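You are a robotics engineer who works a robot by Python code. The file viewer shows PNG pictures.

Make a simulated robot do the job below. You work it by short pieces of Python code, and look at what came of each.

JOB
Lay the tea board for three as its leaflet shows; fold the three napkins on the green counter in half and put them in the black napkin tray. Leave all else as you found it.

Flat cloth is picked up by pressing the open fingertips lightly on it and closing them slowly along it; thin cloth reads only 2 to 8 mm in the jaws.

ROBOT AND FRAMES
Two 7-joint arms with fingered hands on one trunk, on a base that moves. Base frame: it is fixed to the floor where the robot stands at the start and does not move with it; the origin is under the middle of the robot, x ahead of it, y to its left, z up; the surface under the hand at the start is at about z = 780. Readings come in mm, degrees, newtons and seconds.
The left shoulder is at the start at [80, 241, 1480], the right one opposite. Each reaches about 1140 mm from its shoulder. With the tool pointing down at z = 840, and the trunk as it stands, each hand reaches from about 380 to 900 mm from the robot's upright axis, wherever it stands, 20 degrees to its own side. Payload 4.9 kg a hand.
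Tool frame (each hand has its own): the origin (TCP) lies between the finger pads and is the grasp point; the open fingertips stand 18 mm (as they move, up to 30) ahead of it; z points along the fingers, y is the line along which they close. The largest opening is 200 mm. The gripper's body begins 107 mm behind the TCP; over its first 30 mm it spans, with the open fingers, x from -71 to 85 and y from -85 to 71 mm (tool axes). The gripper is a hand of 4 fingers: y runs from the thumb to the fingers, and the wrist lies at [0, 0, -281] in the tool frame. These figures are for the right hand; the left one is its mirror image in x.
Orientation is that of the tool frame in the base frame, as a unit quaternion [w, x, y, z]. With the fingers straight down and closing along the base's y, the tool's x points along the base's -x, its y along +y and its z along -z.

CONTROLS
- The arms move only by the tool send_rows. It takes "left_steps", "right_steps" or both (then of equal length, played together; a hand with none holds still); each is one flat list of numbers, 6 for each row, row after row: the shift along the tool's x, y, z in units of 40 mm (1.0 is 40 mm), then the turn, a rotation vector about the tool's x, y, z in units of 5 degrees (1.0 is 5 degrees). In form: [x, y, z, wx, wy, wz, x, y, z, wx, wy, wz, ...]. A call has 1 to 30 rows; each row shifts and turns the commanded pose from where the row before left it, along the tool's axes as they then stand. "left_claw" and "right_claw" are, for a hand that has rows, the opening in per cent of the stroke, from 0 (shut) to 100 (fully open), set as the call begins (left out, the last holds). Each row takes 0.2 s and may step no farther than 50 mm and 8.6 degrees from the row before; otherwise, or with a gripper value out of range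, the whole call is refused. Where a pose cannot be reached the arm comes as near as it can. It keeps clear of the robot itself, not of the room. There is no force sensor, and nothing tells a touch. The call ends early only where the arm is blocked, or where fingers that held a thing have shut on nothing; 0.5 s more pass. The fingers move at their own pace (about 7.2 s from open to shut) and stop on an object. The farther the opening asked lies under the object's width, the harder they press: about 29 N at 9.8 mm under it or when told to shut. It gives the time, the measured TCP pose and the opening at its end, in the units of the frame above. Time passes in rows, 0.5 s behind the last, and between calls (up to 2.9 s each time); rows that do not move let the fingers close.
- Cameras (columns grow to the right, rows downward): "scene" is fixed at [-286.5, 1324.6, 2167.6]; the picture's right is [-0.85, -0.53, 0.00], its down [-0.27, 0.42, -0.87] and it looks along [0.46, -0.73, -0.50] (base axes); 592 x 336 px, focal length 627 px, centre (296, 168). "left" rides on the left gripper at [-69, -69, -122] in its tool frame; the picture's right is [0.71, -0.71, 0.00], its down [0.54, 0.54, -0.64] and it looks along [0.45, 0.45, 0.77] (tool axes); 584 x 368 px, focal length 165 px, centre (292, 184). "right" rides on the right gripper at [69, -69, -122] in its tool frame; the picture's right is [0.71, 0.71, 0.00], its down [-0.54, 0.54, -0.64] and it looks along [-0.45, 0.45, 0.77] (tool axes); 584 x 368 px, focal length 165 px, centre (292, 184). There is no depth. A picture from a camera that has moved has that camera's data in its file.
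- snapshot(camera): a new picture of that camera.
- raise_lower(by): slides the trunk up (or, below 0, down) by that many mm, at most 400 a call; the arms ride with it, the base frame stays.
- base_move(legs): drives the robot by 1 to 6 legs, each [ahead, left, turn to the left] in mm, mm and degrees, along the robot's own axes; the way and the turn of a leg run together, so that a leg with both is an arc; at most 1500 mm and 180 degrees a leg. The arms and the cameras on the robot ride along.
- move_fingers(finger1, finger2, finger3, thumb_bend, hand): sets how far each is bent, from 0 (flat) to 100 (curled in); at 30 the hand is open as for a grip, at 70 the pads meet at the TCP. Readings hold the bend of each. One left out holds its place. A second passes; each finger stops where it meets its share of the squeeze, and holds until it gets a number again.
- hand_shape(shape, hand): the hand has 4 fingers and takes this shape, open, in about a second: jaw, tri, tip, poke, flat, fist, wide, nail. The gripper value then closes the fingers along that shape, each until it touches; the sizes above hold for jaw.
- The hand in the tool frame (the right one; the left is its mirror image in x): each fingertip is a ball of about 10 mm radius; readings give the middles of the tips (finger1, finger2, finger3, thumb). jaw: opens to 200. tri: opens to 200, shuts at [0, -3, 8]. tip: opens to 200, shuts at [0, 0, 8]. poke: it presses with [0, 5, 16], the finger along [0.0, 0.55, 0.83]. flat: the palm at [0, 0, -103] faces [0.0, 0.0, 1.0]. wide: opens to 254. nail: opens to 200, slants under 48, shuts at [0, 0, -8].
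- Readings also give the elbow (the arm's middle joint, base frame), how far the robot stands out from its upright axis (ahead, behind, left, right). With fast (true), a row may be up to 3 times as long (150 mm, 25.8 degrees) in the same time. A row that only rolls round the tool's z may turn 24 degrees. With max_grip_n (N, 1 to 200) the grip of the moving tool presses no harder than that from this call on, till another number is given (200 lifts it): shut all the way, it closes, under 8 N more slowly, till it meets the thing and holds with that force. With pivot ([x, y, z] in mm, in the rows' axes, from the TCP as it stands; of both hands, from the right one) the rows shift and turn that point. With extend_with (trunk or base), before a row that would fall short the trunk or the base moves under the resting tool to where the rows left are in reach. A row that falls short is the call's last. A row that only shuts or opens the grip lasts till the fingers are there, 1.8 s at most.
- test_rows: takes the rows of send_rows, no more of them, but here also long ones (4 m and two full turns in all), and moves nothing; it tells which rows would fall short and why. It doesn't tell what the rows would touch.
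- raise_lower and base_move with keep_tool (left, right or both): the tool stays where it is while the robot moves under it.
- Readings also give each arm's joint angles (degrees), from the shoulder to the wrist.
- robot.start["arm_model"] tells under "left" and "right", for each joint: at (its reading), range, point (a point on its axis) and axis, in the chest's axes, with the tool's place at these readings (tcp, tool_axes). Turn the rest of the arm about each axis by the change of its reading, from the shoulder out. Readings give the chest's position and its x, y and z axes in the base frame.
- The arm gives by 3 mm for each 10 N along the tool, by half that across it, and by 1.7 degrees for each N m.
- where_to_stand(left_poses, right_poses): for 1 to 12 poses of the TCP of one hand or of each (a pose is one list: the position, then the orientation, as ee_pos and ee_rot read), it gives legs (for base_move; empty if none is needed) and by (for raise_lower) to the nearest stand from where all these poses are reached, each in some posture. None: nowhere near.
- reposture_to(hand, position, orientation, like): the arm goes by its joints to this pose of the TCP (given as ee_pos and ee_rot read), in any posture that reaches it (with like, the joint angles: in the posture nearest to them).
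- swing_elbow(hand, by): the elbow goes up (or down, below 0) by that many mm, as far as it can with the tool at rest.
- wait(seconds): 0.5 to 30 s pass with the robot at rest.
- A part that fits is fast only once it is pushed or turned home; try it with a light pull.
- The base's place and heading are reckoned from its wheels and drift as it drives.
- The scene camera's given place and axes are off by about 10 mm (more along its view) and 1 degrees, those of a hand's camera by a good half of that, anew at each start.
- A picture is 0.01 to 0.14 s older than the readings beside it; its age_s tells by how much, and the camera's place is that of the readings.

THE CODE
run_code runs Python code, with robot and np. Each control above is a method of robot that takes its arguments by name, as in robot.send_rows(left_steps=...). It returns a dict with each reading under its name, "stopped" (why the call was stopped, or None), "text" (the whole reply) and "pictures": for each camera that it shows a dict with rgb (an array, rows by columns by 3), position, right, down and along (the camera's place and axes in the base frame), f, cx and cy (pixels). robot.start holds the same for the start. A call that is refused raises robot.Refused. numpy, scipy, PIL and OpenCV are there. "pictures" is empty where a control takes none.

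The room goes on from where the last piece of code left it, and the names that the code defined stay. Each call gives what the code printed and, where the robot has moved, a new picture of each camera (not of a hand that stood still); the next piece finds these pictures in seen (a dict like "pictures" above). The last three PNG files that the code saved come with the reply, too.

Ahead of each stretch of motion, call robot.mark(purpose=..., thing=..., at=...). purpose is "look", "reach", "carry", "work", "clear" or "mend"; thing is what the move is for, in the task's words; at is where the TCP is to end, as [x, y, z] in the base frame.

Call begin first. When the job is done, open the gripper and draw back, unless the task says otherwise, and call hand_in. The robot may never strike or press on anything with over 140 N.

Request:
begin()

```text
The code runs in /workdir/runs/start0.
t: 0.0
left_ee_pos: [587.4, 1.4, 916.8]
left_ee_rot: [0.0, 0.0, 1.0, 0.001]
left_opening: 200.1
left_shape: jaw
left_bend: [30.0, 30.0, 30.0, 30.0]
left_fingertips: [[-109.5, -0.1, 7.9], [0.0, 109.7, 8.1], [109.9, 0.5, 7.7], [0.1, -110.0, 7.7]]
left_joint angles: [-79.9, 45.6, 87.1, 98.8, -46.0, -98.1, 75.7]
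left_elbow: [177.0, -68.0, 1169.0]
right_ee_pos: [474.8, -641.0, 936.3]
right_ee_rot: [-0.001, 0.0, 1.0, 0.0]
right_opening: 200.1
right_shape: jaw
right_bend: [30.0, 30.0, 30.0, 30.0]
right_fingertips: [[109.0, -0.6, 7.6], [0.7, 108.4, 7.6], [-109.4, 0.1, 8.0], [-0.1, -109.6, 8.1]]
right_joint angles: [90.1, 85.8, -120.4, 100.4, 79.1, -61.2, -75.6]
right_elbow: [115.0, -685.0, 1427.0]
trunk travel left (down, up): [-498.0, 342.0]
robot x, y, heading: [2.6, -1.1, 0.0]
stands out: [710.0, 300.0, 340.0, 760.0]
chest position: [4.3, -5.3, 1480.0]
chest axes: [[1.0, -0.0001, -0.0029], [0.0001, 1.0, 0.0036], [0.0029, -0.0036, 1.0]]
at 0 s; pictures: scene, right, left
```

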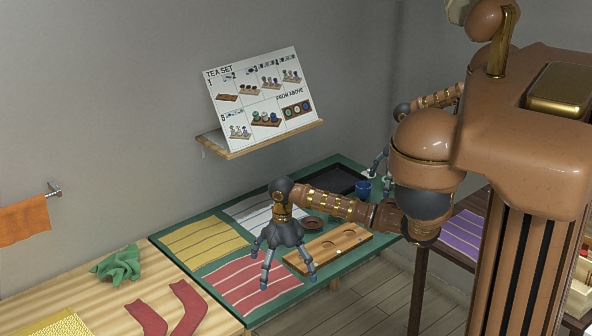

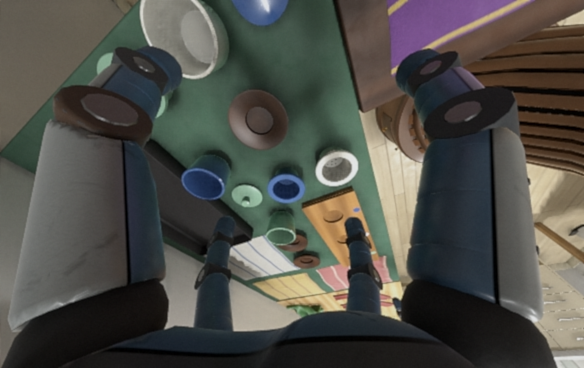

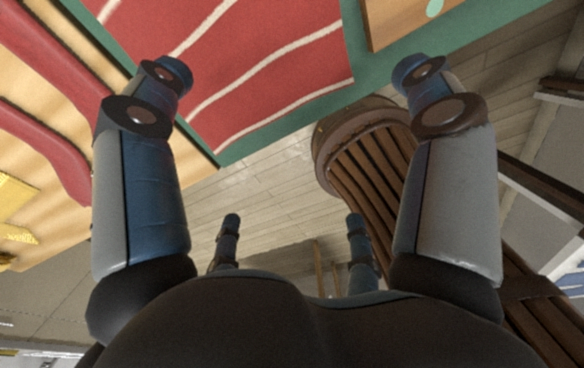

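```python
from PIL import Image
import cv2, json
S=robot.start
print(S.keys())
for k,v in S['pictures'].items():
    print(k,{a:(b if a!='rgb' else b.shape) for a,b in v.items()})
print(S['arm_model'])
def up(img,box,s,name):
    x0,y0,x1,y1=box
    im=Image.fromarray(img[y0:y1,x0:x1]).resize(((x1-x0)*s,(y1-y0)*s),Image.LANCZOS); im.save(name)
sc=S['pictures']['scene']['rgb']
up(sc,(190,35,330,165),8,'a.png')
up(sc,(140,140,420,336),5,'b.png')
up(S['pictures']['right']['rgb'],(0,0,584,368),3,'c.png')
```

```text
dict_keys(['stopped', 'text', 't', 'left_ee_pos', 'left_ee_rot', 'left_opening', 'left_shape', 'left_bend', 'left_fingertips', 'left_joint angles', 'left_elbow', 'right_ee_pos', 'right_ee_rot', 'right_opening', 'right_shape', 'right_bend', 'right_fingertips', 'right_joint angles', 'right_elbow', 'trunk travel left (down, up)', 'robot x, y, heading', 'stands out', 'chest position', 'chest axes', 'pictures', 'arm_model'])
scene {'position': array([-286.5, 1324.6, 2167.6]), 'right': array([-0.846 , -0.5333,  0.    ]), 'down': array([-0.2656,  0.4213, -0.8671]), 'along': array([ 0.4624, -0.7336, -0.4981]), 'f': 627.0, 'cx': 296.0, 'cy': 168.0, 'age_s': 0.036, 'rgb': (336, 592, 3)}
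right {'position': array([ 406.8, -710.1, 1058.2]), 'right': array([-0.7071,  0.7071,  0.0013]), 'down': array([0.5427, 0.5415, 0.6421]), 'along': array([ 0.4533,  0.4547, -0.7667]), 'f': 165.0, 'cx': 292.0, 'cy': 184.0, 'age_s': 0.042, 'rgb': (368, 584, 3)}
left {'position': array([ 656.2,  -67.1, 1038.2]), 'right': array([-7.074e-01, -7.068e-01, -7.000e-04]), 'down': array([-0.5414,  0.5411,  0.6435]), 'along': array([-0.4545,  0.4555, -0.7654]), 'f': 165.0, 'cx': 292.0, 'cy': 184.0, 'age_s': 0.037, 'rgb': (368, 584, 3)}
{'left': {'at': [-79.93, 45.61, 87.08, 98.78, -45.98, -98.11, 75.65], 'range': [[-107.0, 107.0], [-66.0, 124.0], [-147.0, 147.0], [2.0, 147.0], [-164.0, 164.0], [-115.0, 115.0], [-172.0, 172.0]], 'point': [[75.4, 246.7, 109.8], [75.7, 246.3, -0.5], [92.7, 151.5, -94.0], [173.5, -63.7, -310.4], [311.5, -59.3, -319.6], [580.6, 9.8, -279.0], [580.9, 9.3, -349.0]], 'axis': [[-0.0029, 0.0036, 1.0], [-0.9846, -0.1749, -0.0022], [-0.127, 0.7061, 0.6966], [0.07, -0.6941, 0.7164], [-0.9584, -0.2459, -0.1447], [0.2475, -0.9689, 0.0071], [-0.0052, 0.006, 1.0]], 'slides': [False, False, False, False, False, False, False], 'tcp': [582.0, 8.1, -559.7], 'tool_axes': [[-1.0, 0.0003, -0.0052], [0.0003, 1.0, -0.006], [0.0052, -0.006, -1.0]]}, 'right': {'at': [90.07, 85.84, -120.37, 100.45, 79.07, -61.15, -75.62], 'range': [[-107.0, 107.0], [-66.0, 124.0], [-147.0, 147.0], [2.0, 147.0], [-164.0, 164.0], [-115.0, 115.0], [-172.0, 172.0]], 'point': [[75.4, -235.2, 111.5], [75.7, -235.6, 1.2], [75.6, -369.5, -8.0], [111.0, -680.3, -50.4], [229.8, -692.4, -120.5], [468.4, -632.3, -255.5], [468.7, -632.8, -325.5]], 'axis': [[0.0029, -0.0036, -1.0], [-1.0, 0.0012, -0.0029], [-0.001, -0.9976, -0.069], [0.503, -0.0601, 0.8622], [0.8502, 0.2142, -0.481], [0.2483, -0.9687, 0.0076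], [0.0035, -0.0069, -1.0]], 'slides': [False, False, False, False, False, False, False], 'tcp': [469.4, -634.2, -536.2], 'tool_axes': [[-1.0, 0.0001, -0.0035], [0.0001, 1.0, -0.0069], [0.0035, -0.0069, -1.0]]}}
at 0 s; pictures: a.png, b.png, c.png
```

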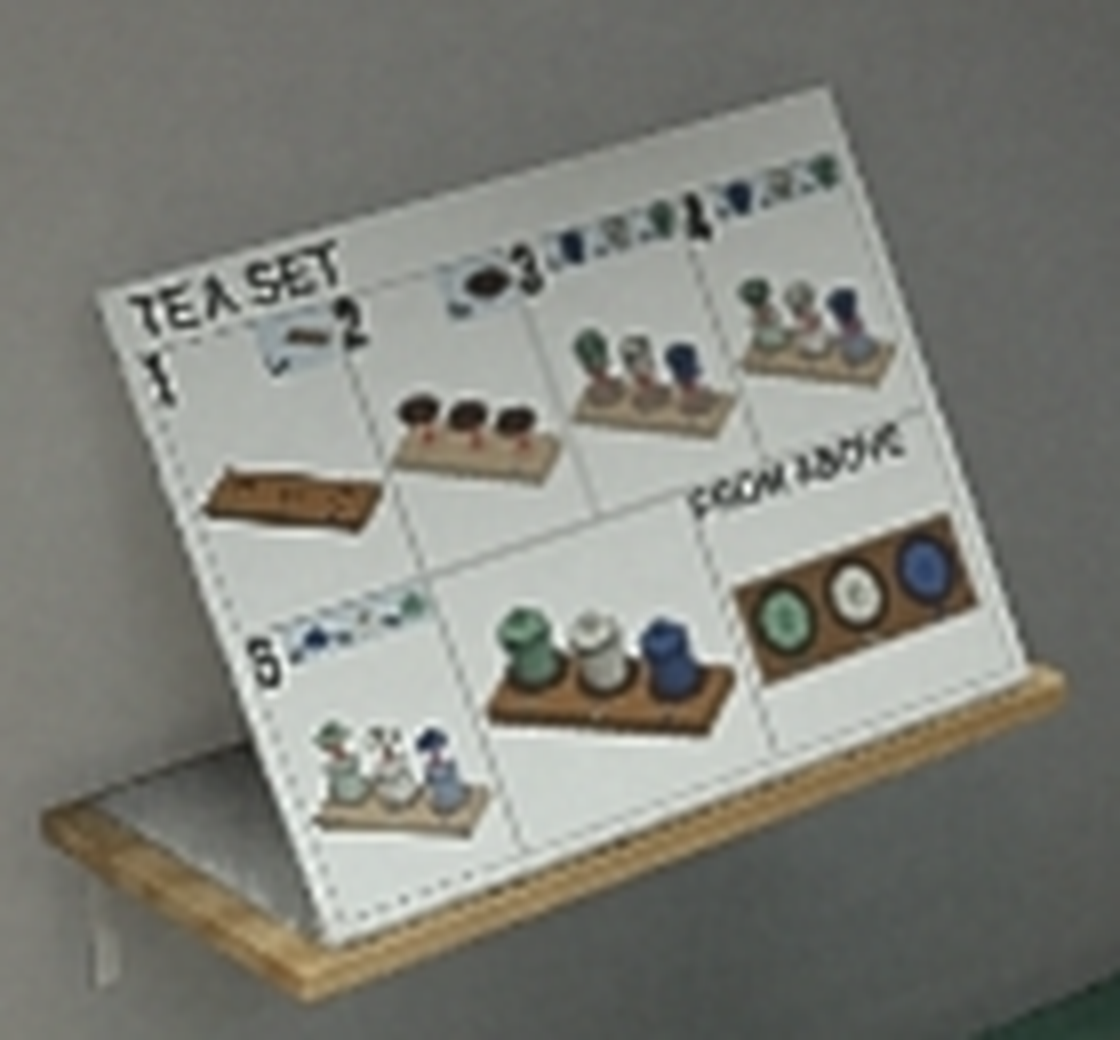

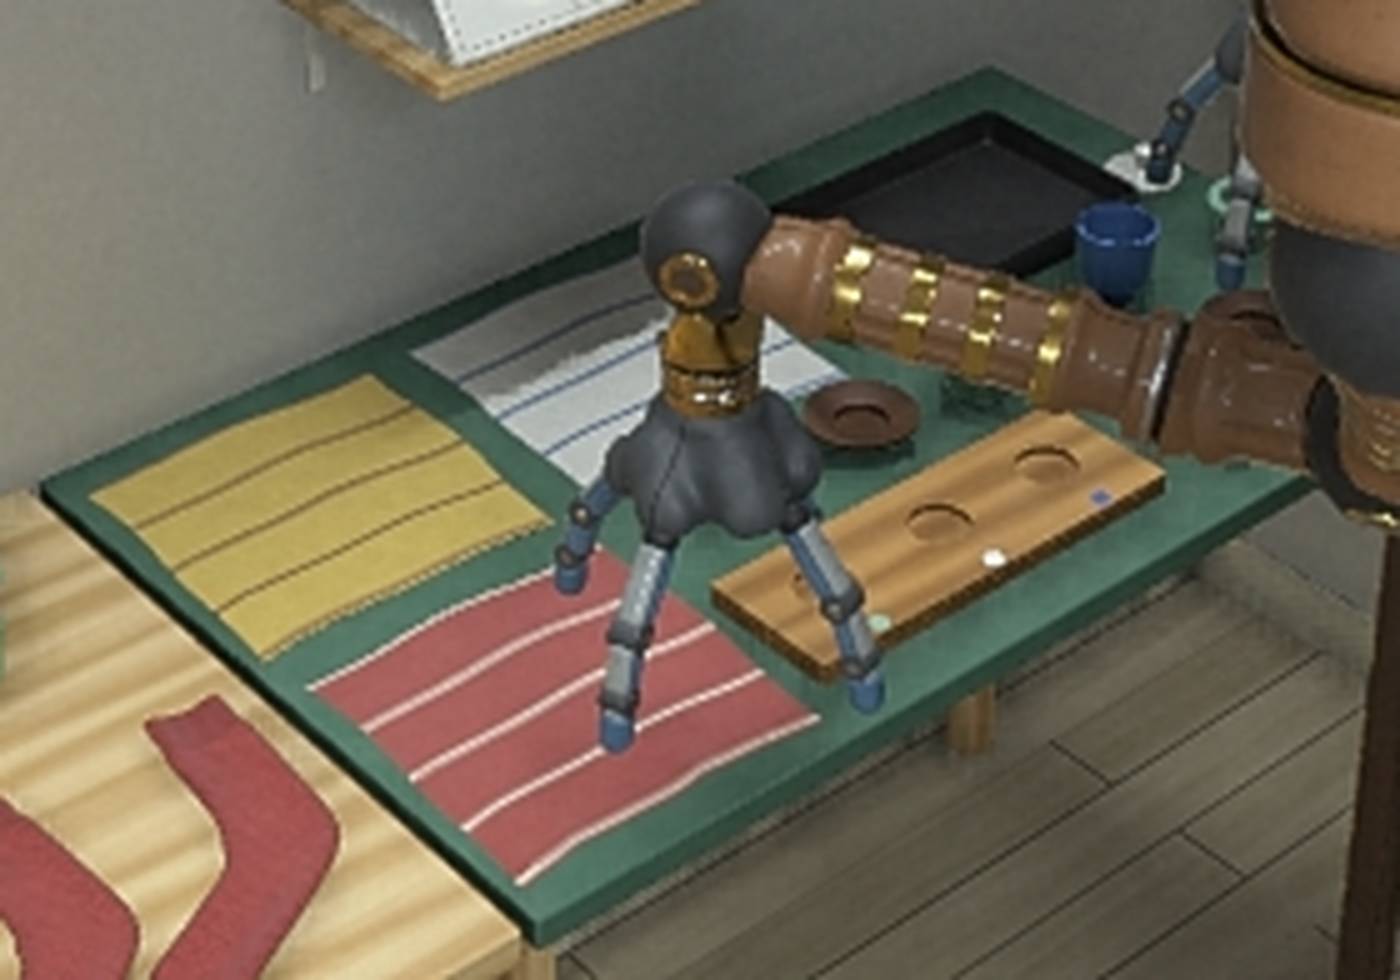

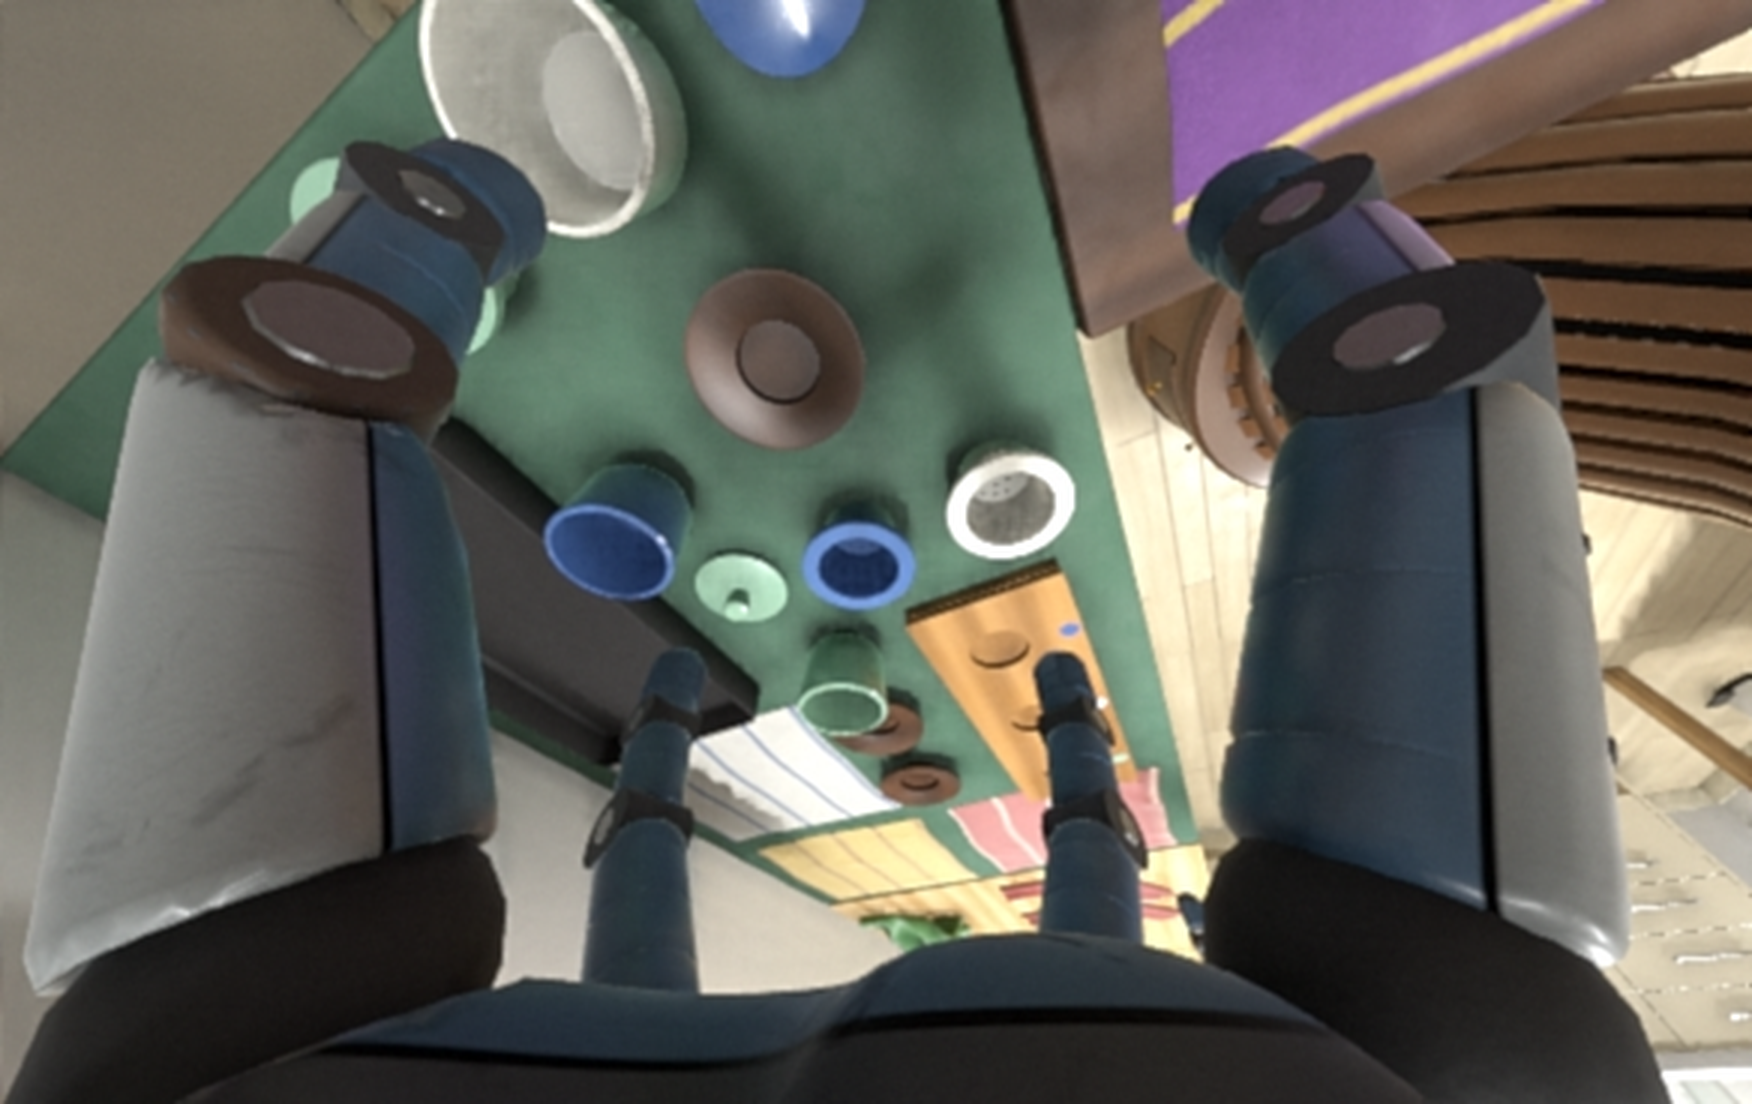

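```python
import time
def snap(cam,n=1):
    ims=[]
    for i in range(n):
        r=robot.snapshot(camera=cam); p=r['pictures'][cam]; ims.append(p['rgb'].astype(float))
    p=dict(p); p['rgb']=np.clip(np.mean(ims,0)+.5,0,255).astype(np.uint8); return p
t0=time.time()
sc0=snap('scene',6); r0=snap('right',4); l0=snap('left',4)
print(time.time()-t0)
def ray(p,u,v):
    d=p['along']+p['right']*(u-p['cx'])/p['f']+p['down']*(v-p['cy'])/p['f']
    return d/np.linalg.norm(d)
def hit(p,u,v,z):
    d=ray(p,u,v); return p['position']+d*(z-p['position'][2])/d[2]
def proj(p,X):
    X=np.asarray(X,float)-p['position']
    a=X@p['along']
    return np.stack([p['cx']+p['f']*(X@p['right'])/a,p['cy']+p['f']*(X@p['down'])/a],-1)
def ortho(p,z,xr,yr,s=1.0,name=None,grid=50):
    # picture up = +x, picture left = +y
    xs=np.arange(xr[1],xr[0],-1/s); ys=np.arange(yr[1],yr[0],-1/s)
    Y,X=np.meshgrid(ys,xs)
    P=np.stack([X,Y,np.full_like(X,z)],-1)
    uv=proj(p,P).astype(np.float32)
    a=(P-p['position'])@p['along']
    uv[a<=1]=-100
    im=cv2.remap(p['rgb'],uv[...,0]-.5,uv[...,1]-.5,cv2.INTER_CUBIC)
    im=np.ascontiguousarray(im)
    if grid:
        ov=im.copy()
        for x in range(int(np.ceil(xr[0]/grid))*grid,int(xr[1])+1,grid):
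            r=int(round((xr[1]-x)*s)); cv2.line(ov,(0,r),(im.shape[1],r),(255,255,0),1); cv2.putText(im,str(x),(2,r-2),0,0.4,(255,0,255),1);cv2.putText(ov,str(x),(2,r-2),0,0.4,(255,0,255),1)
        for y in range(int(np.ceil(yr[0]/grid))*grid,int(yr[1])+1,grid):
            c=int(round((yr[1]-y)*s)); cv2.line(ov,(c,0),(c,im.shape[0]),(255,255,0),1); cv2.putText(im,str(y),(c+2,12),0,0.4,(255,0,255),1);cv2.putText(ov,str(y),(c+2,12),0,0.4,(255,0,255),1)
        im=cv2.addWeighted(im,.7,ov,.3,0)
    if name: Image.fromarray(im).save(name)
    return im
ortho(sc0,780,(250,1150),(-1000,400),1.1,'a.png')
ortho(r0,780,(250,1150),(-1000,400),1.1,'b.png')
up(sc0['rgb'],(200,40,320,155),10,'c.png')
```

```text
3.683854579925537
at 0 s; pictures: a.png, b.png, c.png
```

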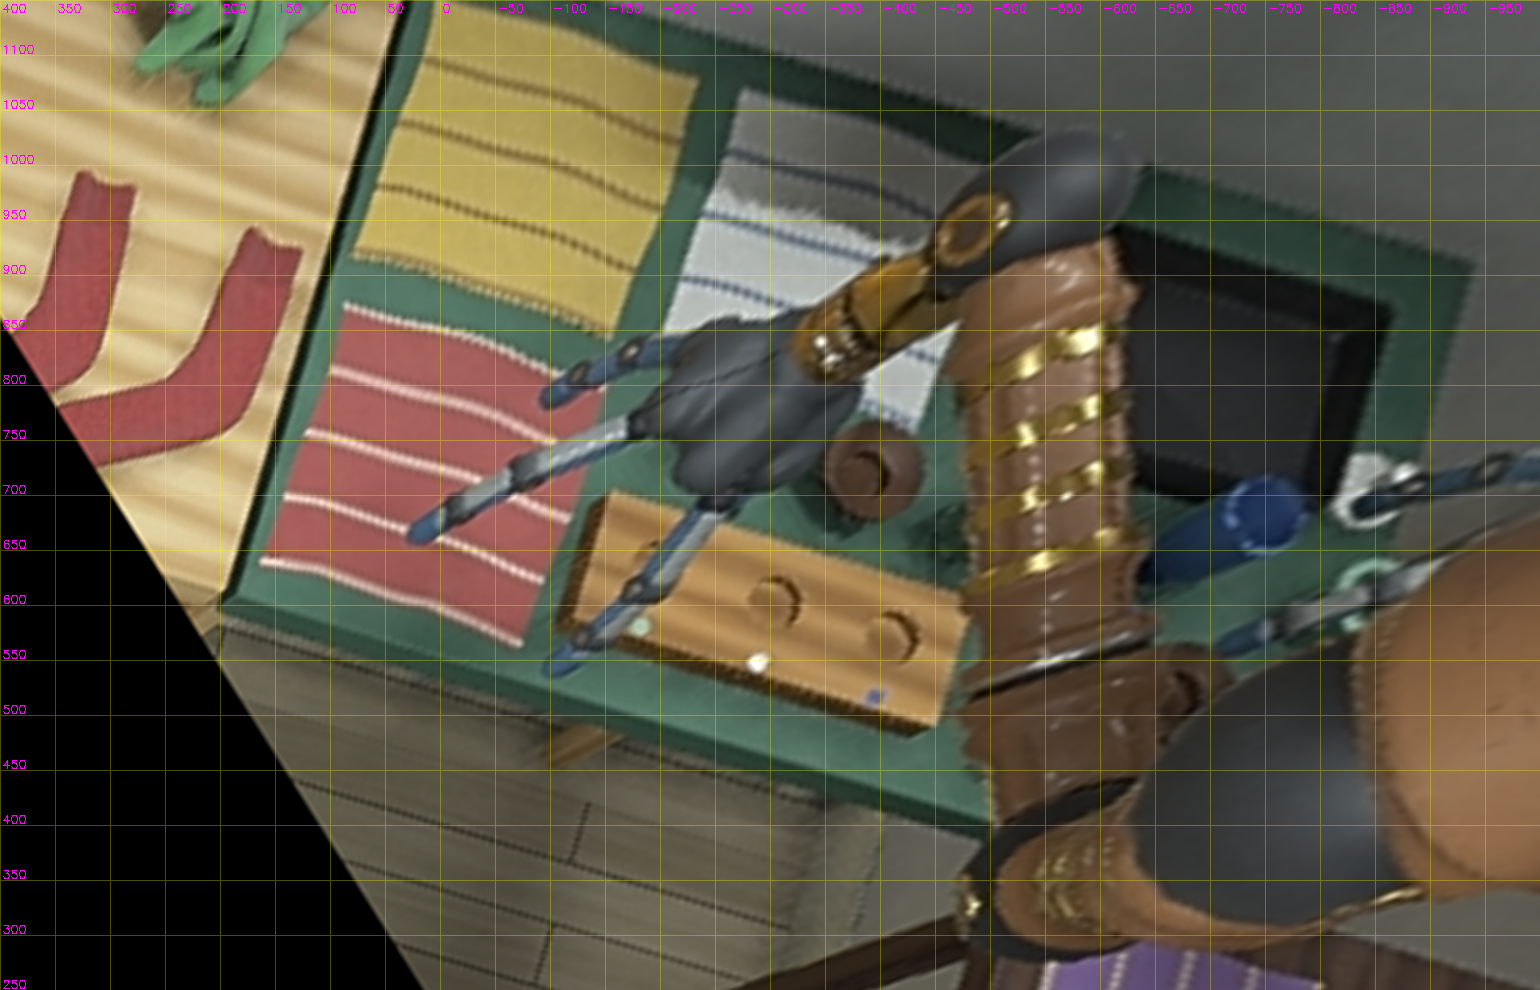

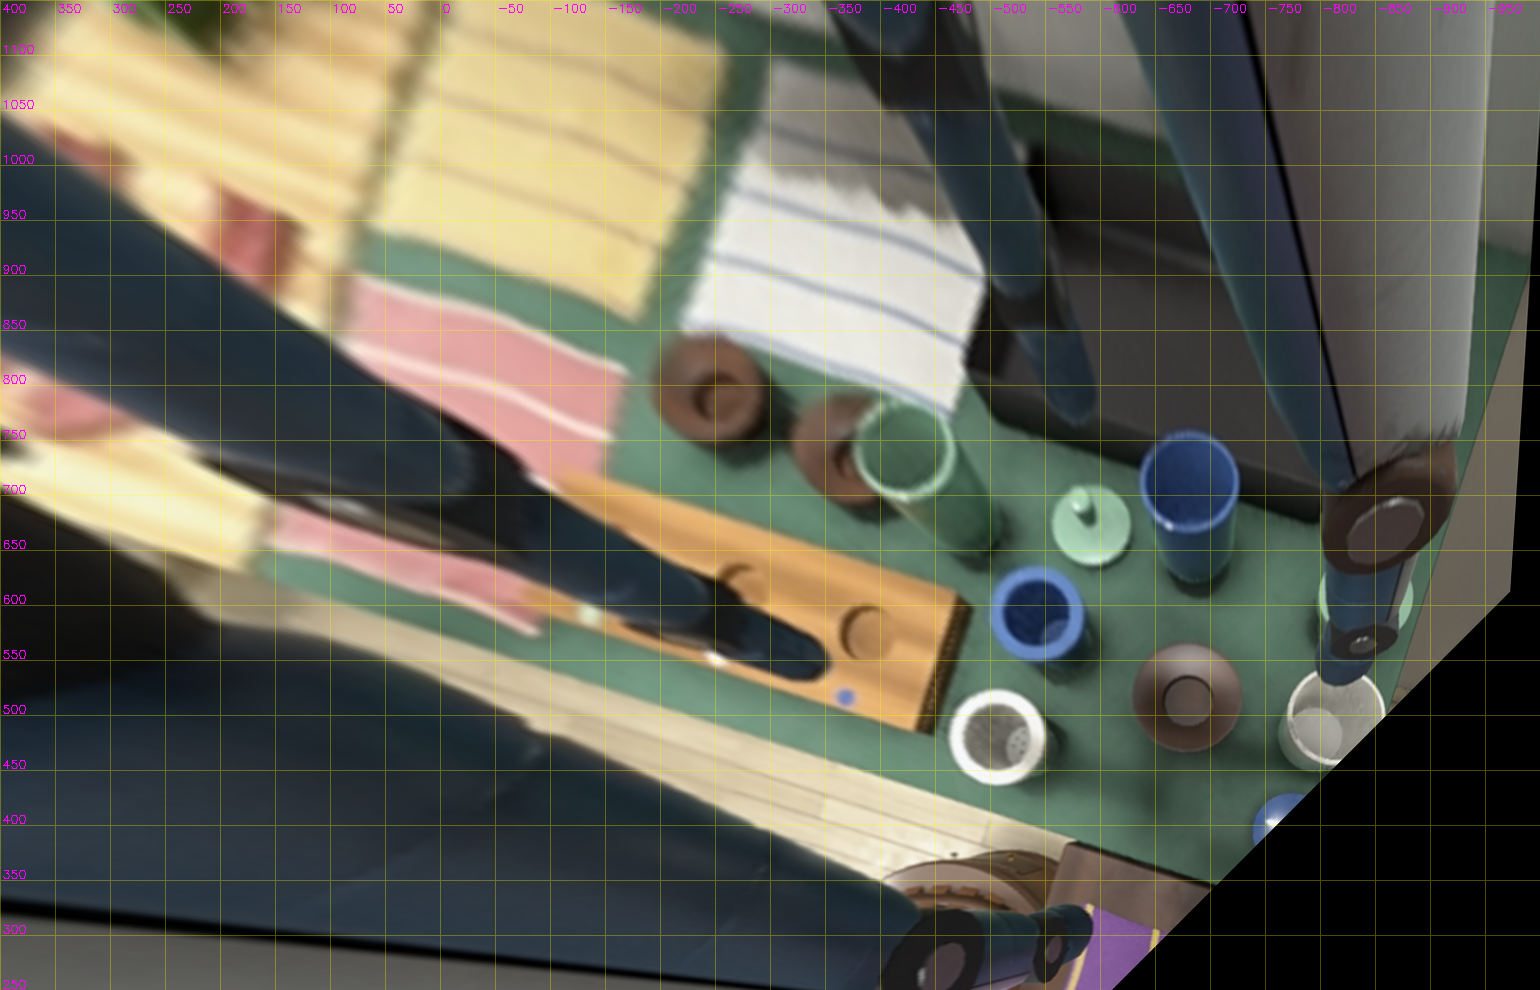

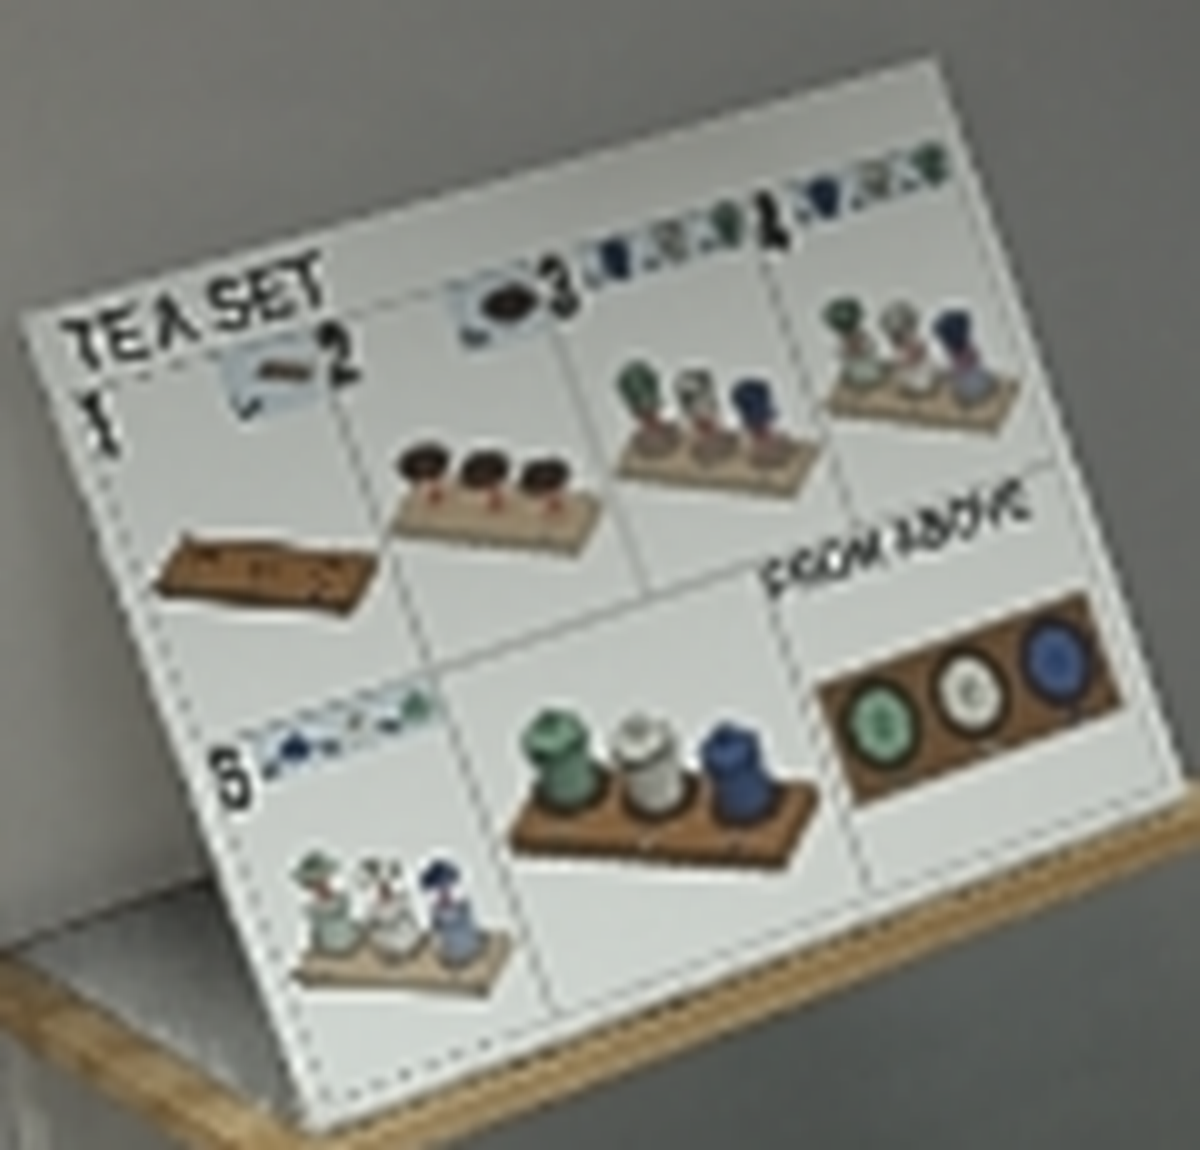

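```python
from scipy.spatial.transform import Rotation as Rot
def q2R(q): return Rot.from_quat([q[1],q[2],q[3],q[0]]).as_matrix()
def R2q(R):
    q=Rot.from_matrix(R).as_quat(); return [q[3],q[0],q[1],q[2]]
np.set_printoptions(precision=1,suppress=True,linewidth=160)
for h,p in (('right',r0),('left',l0)):
    R=q2R(S[h+'_ee_rot']); t=np.array(S[h+'_ee_pos'])
    print(h,'cam in tool',R.T@(p['position']-t), np.round(R.T@p['right'],4).tolist(),np.round(R.T@p['down'],4).tolist(),np.round(R.T@p['along'],4).tolist())
    s=3
    im=np.array(Image.fromarray(p['rgb']).resize((584*s,368*s),Image.LANCZOS))
    for tip in S[h+'_fingertips']:
        X=t+R@np.array(tip); uv=proj(p,X)
        d=X-p['position']; d/=np.linalg.norm(d); a=np.cross(d,[1,0,0]); a/=np.linalg.norm(a); b=np.cross(d,a)
        pts=[proj(p,X+10*(a*np.cos(k)+b*np.sin(k)))*s for k in np.linspace(0,2*np.pi,30)]
        cv2.polylines(im,[np.array(pts).astype(np.int32)],True,(255,0,0),1)
    Image.fromarray(im).save(h+'.png')
# counter corners
for uv in [(148.3,237),(247.5,324.5),(338,153.5)]:
    print(hit(sc0,*uv,780))
A=hit(sc0,148.3,237,780);B=hit(sc0,338,153.5,780)
e=(B-A)/np.linalg.norm(B-A); n=np.array([-e[1],e[0],0]); print(np.round(e,3).tolist(),n.tolist())
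for gap in (0,20,40):
    d=ray(sc0,195.5,136); k=((A+n*gap-sc0['position'])@n)/(d@n); W=sc0['position']+k*d
    print(gap,W,[ (hit(sc0,*uv,W[2]), round((hit(sc0,*uv,W[2])-A)@n),round((hit(sc0,*uv,W[2])-A)@e)) for uv in [(195.5,136),(228.5,156.5),(323.5,119)]])
up(sc0['rgb'],(0,0,592,336),3,'c.png')
```

```text
right cam in tool [  68.2  -69.1 -121.8] [0.7071, 0.7071, 0.0001] [-0.5414, 0.5415, -0.6432] [-0.4548, 0.4547, 0.7658]
left cam in tool [ -68.8  -68.3 -121.5] [0.7074, -0.7068, -0.0007] [0.5414, 0.5424, -0.6424] [0.4545, 0.454, 0.7663]
[1192.1   11.6  780. ]
[609.8 184.3 780. ]
[ 909.  -936.7  780. ]
[-0.286, -0.958, 0.0] [0.958212692596653, -0.2860567002303428, 0.0]
0 [1123.3 -219.  1121.4] [(array([1123.3, -219. , 1121.4]), 0, 241), (array([ 924.9, -159.3, 1121.4]), -207, 240), (array([ 797.9, -595.8, 1121.4]), -204, 695)]
20 [1139.  -236.3 1109.7] [(array([1139. , -236.3, 1109.7]), 20, 253), (array([ 938.5, -175.8, 1109.7]), -189, 252), (array([ 810. , -617.2, 1109.7]), -186, 712)]
40 [1154.7 -253.5 1098. ] [(array([1154.7, -253.5, 1098. ]), 40, 265), (array([ 952. , -192.4, 1098. ]), -172, 264), (array([ 822.1, -638.7, 1098. ]), -169, 729)]
at 0 s; pictures: right.png, left.png, c.png
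```

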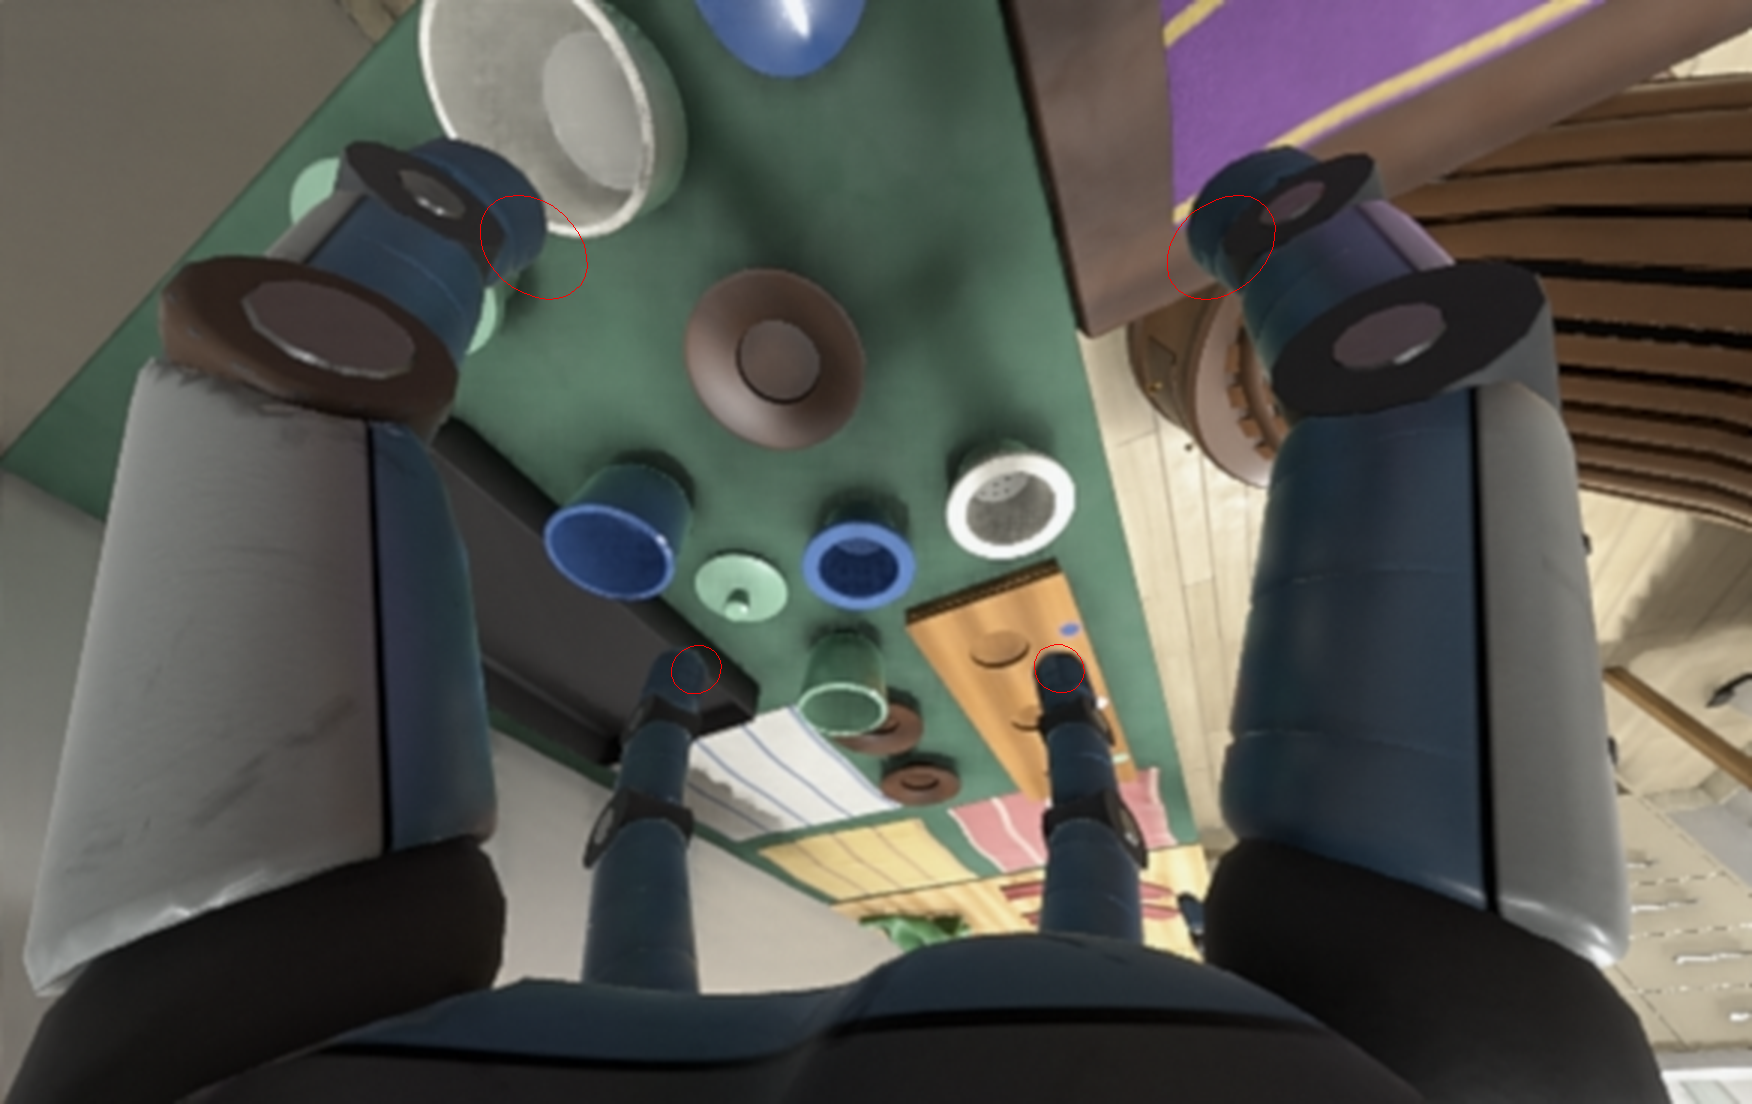

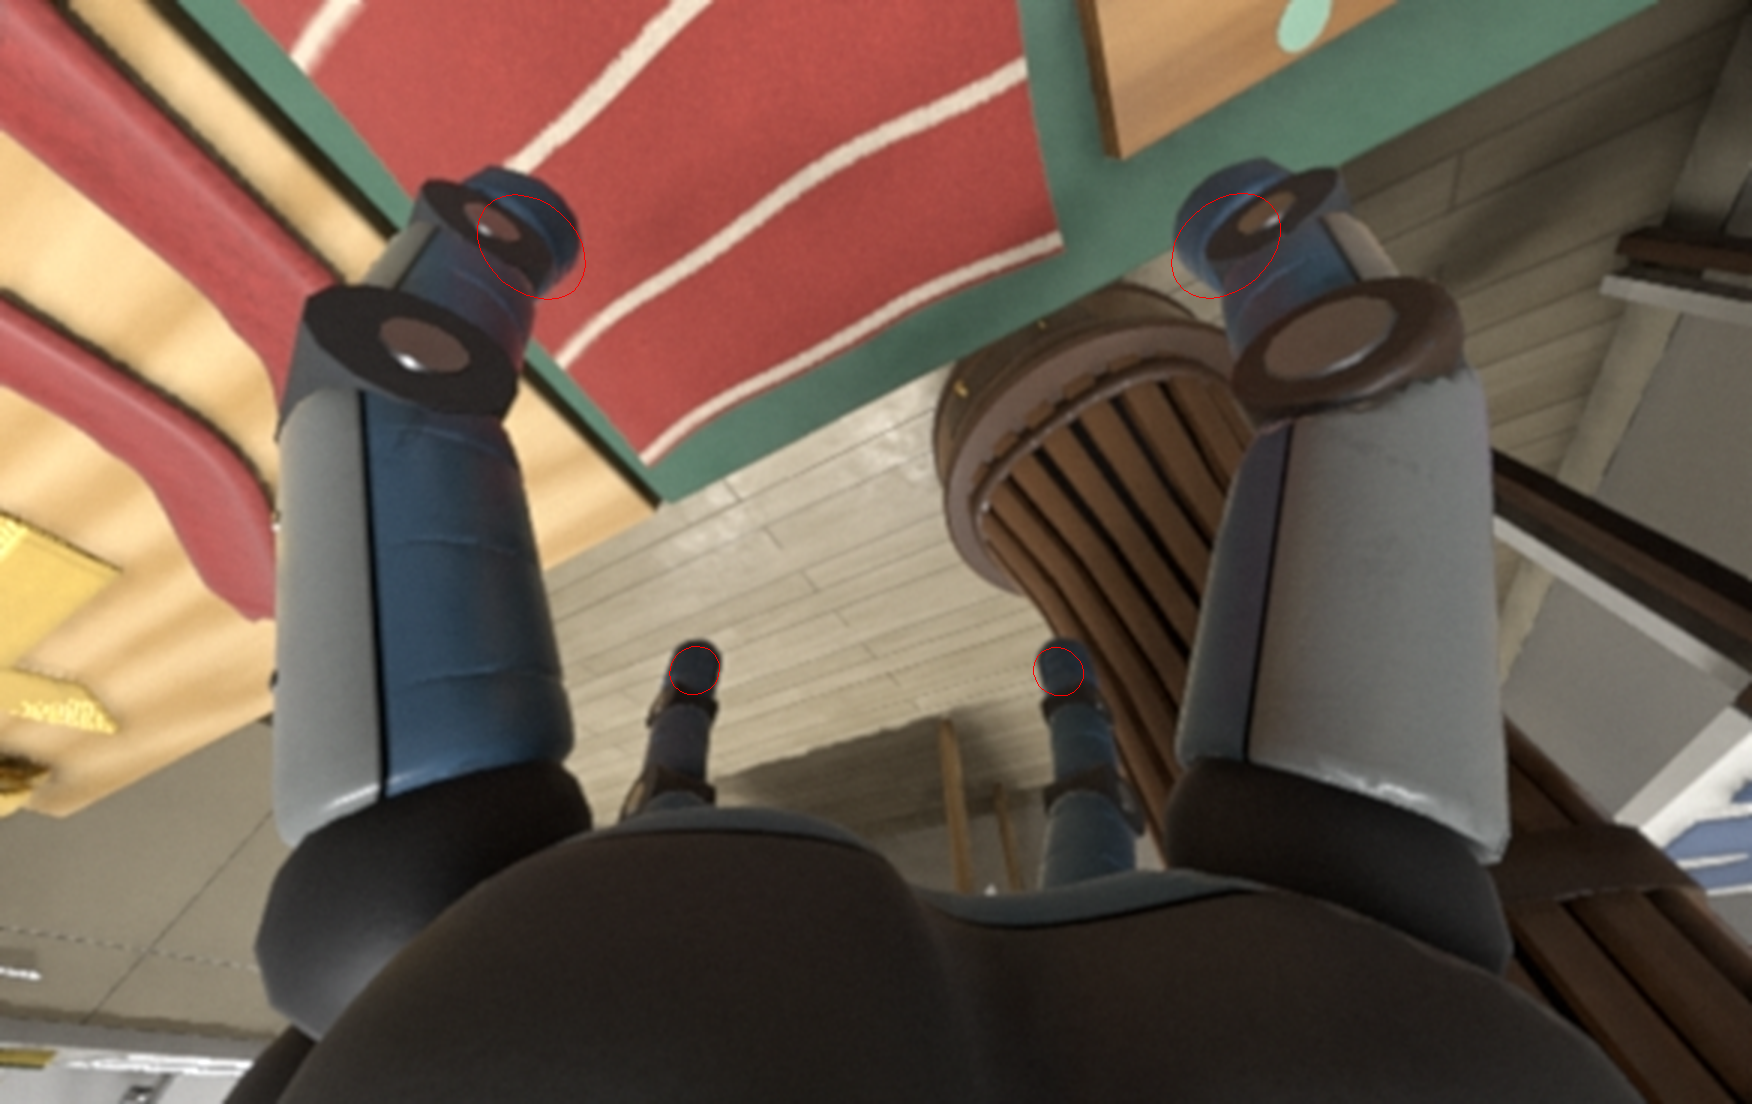

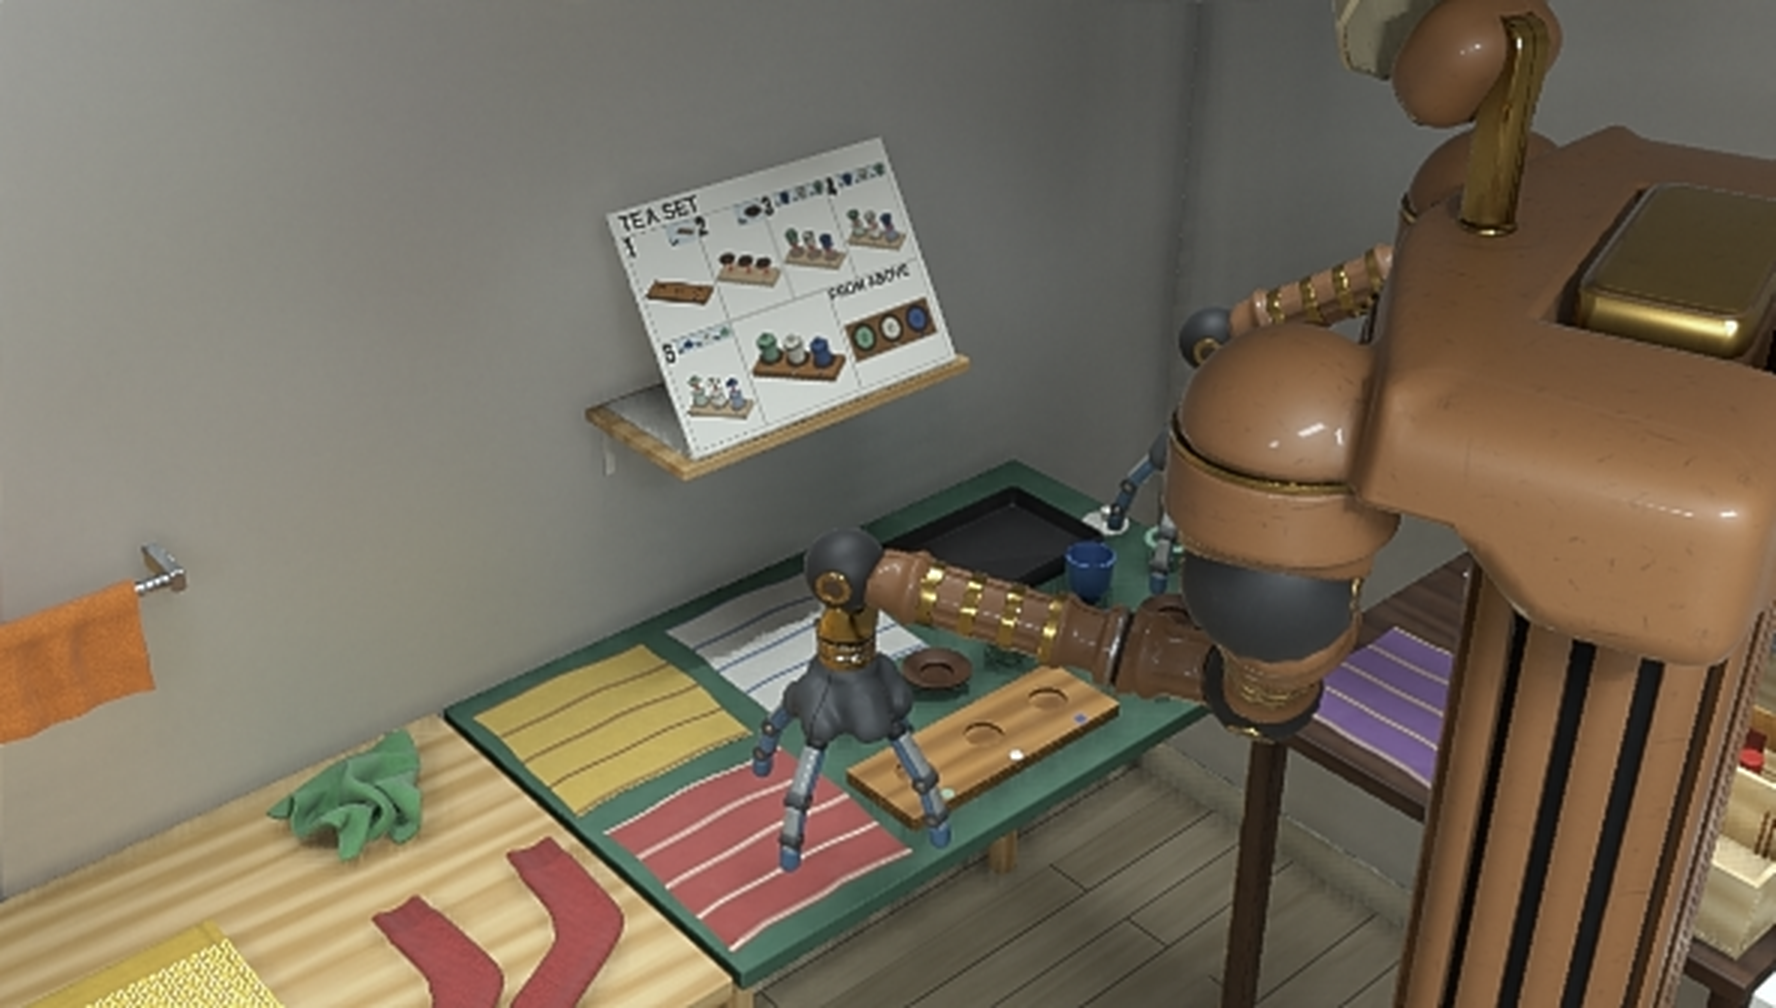

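```python
th=np.radians(-16.6)
N=np.array([np.cos(th),np.sin(th),0]); E=np.array([np.sin(th),-np.cos(th),0]); Z=np.array([0,0,1.]); O=np.array([610.,184,0])
def en(X): X=np.asarray(X,float)-O; return np.stack([X@E,X@N,X[...,2]],-1)
def W(e,n,z): return O+e*E+n*N+z*Z
print('corners',[en(hit(sc0,*uv,780)) for uv in [(148.3,237),(247.5,324.5),(338,153.5)]])
for uv in [(398,20),(394,90),(392,135)]:
    d=ray(sc0,*uv); k=((W(0,620,0)-sc0['position'])@N)/(d@N); print('room corner',en(sc0['position']+k*d))
for uv in [(380,255),(440,292),(335,290)]: print('floor',en(hit(sc0,*uv,0)))
for uv in [(425,246),(476,272),(489,186)]: print('side table',en(hit(sc0,*uv,780)),en(hit(sc0,*uv,740)))
for uv in [(363,111),(420,85),(583,10),(335,2)]: print('side table r',en(hit(r0,*uv,780)),en(hit(r0,*uv,740)))
for uv in [(1,153),(138,2),(360,113),(398,281)]: print('counter r',en(hit(r0,*uv,780)))
print('robot',en([0,0,0]))
for h,p in (('r',r0),('l',l0)):
    im=p['rgb'].copy()
ortho(l0,0,(-900,900),(-1200,900),.5,'a.png',grid=200)
ortho(l0,780,(300,900),(-400,500),1.3,'b.png')
print(robot.start['text'])
import inspect
print([m for m in dir(robot) if not m.startswith('_')])
```

```text
corners [array([ -1.1, 607.1, 780. ]), array([ -0.2,  -0.3, 780. ]), array([988.6, 606.7, 780. ])]
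room corner [1357.1  620.  1332.3]
room corner [1370.3  620.   986.7]
room corner [1384.2  620.   738.9]
floor [1358.2  611.3    0. ]
floor [1361.   198.5    0. ]
floor [963.8 566.5   0. ]
side table [ 731.7 -107.3  780. ] [776.9 -76.3 740. ]
side table [ 746.8 -317.1  780. ] [ 792.4 -292.   740. ]
side table [1267.6  -19.5  780. ] [1328.3   14.1  740. ]
side table r [789.9  -1.7 780. ] [772.  -10.7 740. ]
side table r [786.8 -83.6 780. ] [ 768.4 -104.4  740. ]
side table r [ 781.1 -254.3  780. ] [ 761.8 -299.6  740. ]
side table r [925.1  -1.1 780. ] [926.6 -10.  740. ]
counter r [1040.   619.6  780. ]
counter r [1032.1  196.9  780. ]
counter r [789.1   3.3 780. ]
counter r [  7.3  27.9 780. ]
robot [ 350.6 -532.     0. ]
t: 0.0
left_ee_pos: [587.4, 1.4, 916.8]
left_ee_rot: [0.0, 0.0, 1.0, 0.001]
left_opening: 200.1
left_shape: jaw
left_bend: [30.0, 30.0, 30.0, 30.0]
left_fingertips: [[-109.5, -0.1, 7.9], [0.0, 109.7, 8.1], [109.9, 0.5, 7.7], [0.1, -110.0, 7.7]]
left_joint angles: [-79.9, 45.6, 87.1, 98.8, -46.0, -98.1, 75.7]
left_elbow: [177.0, -68.0, 1169.0]
right_ee_pos: [474.8, -641.0, 936.3]
right_ee_rot: [-0.001, 0.0, 1.0, 0.0]
right_opening: 200.1
right_shape: jaw
right_bend: [30.0, 30.0, 30.0, 30.0]
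right_fingertips: [[109.0, -0.6, 7.6], [0.7, 108.4, 7.6], [-109.4, 0.1, 8.0], [-0.1, -109.6, 8.1]]
right_joint angles: [90.1, 85.8, -120.4, 100.4, 79.1, -61.2, -75.6]
right_elbow: [115.0, -685.0, 1427.0]
trunk travel left (down, up): [-498.0, 342.0]
robot x, y, heading: [2.6, -1.1, 0.0]
stands out: [710.0, 300.0, 340.0, 760.0]
chest position: [4.3, -5.3, 1480.0]
chest axes: [[1.0, -0.0001, -0.0029], [0.0001, 1.0, 0.0036], [0.0029, -0.0036, 1.0]]
['Refused', 'start']
at 0 s; pictures: a.png, b.png
```

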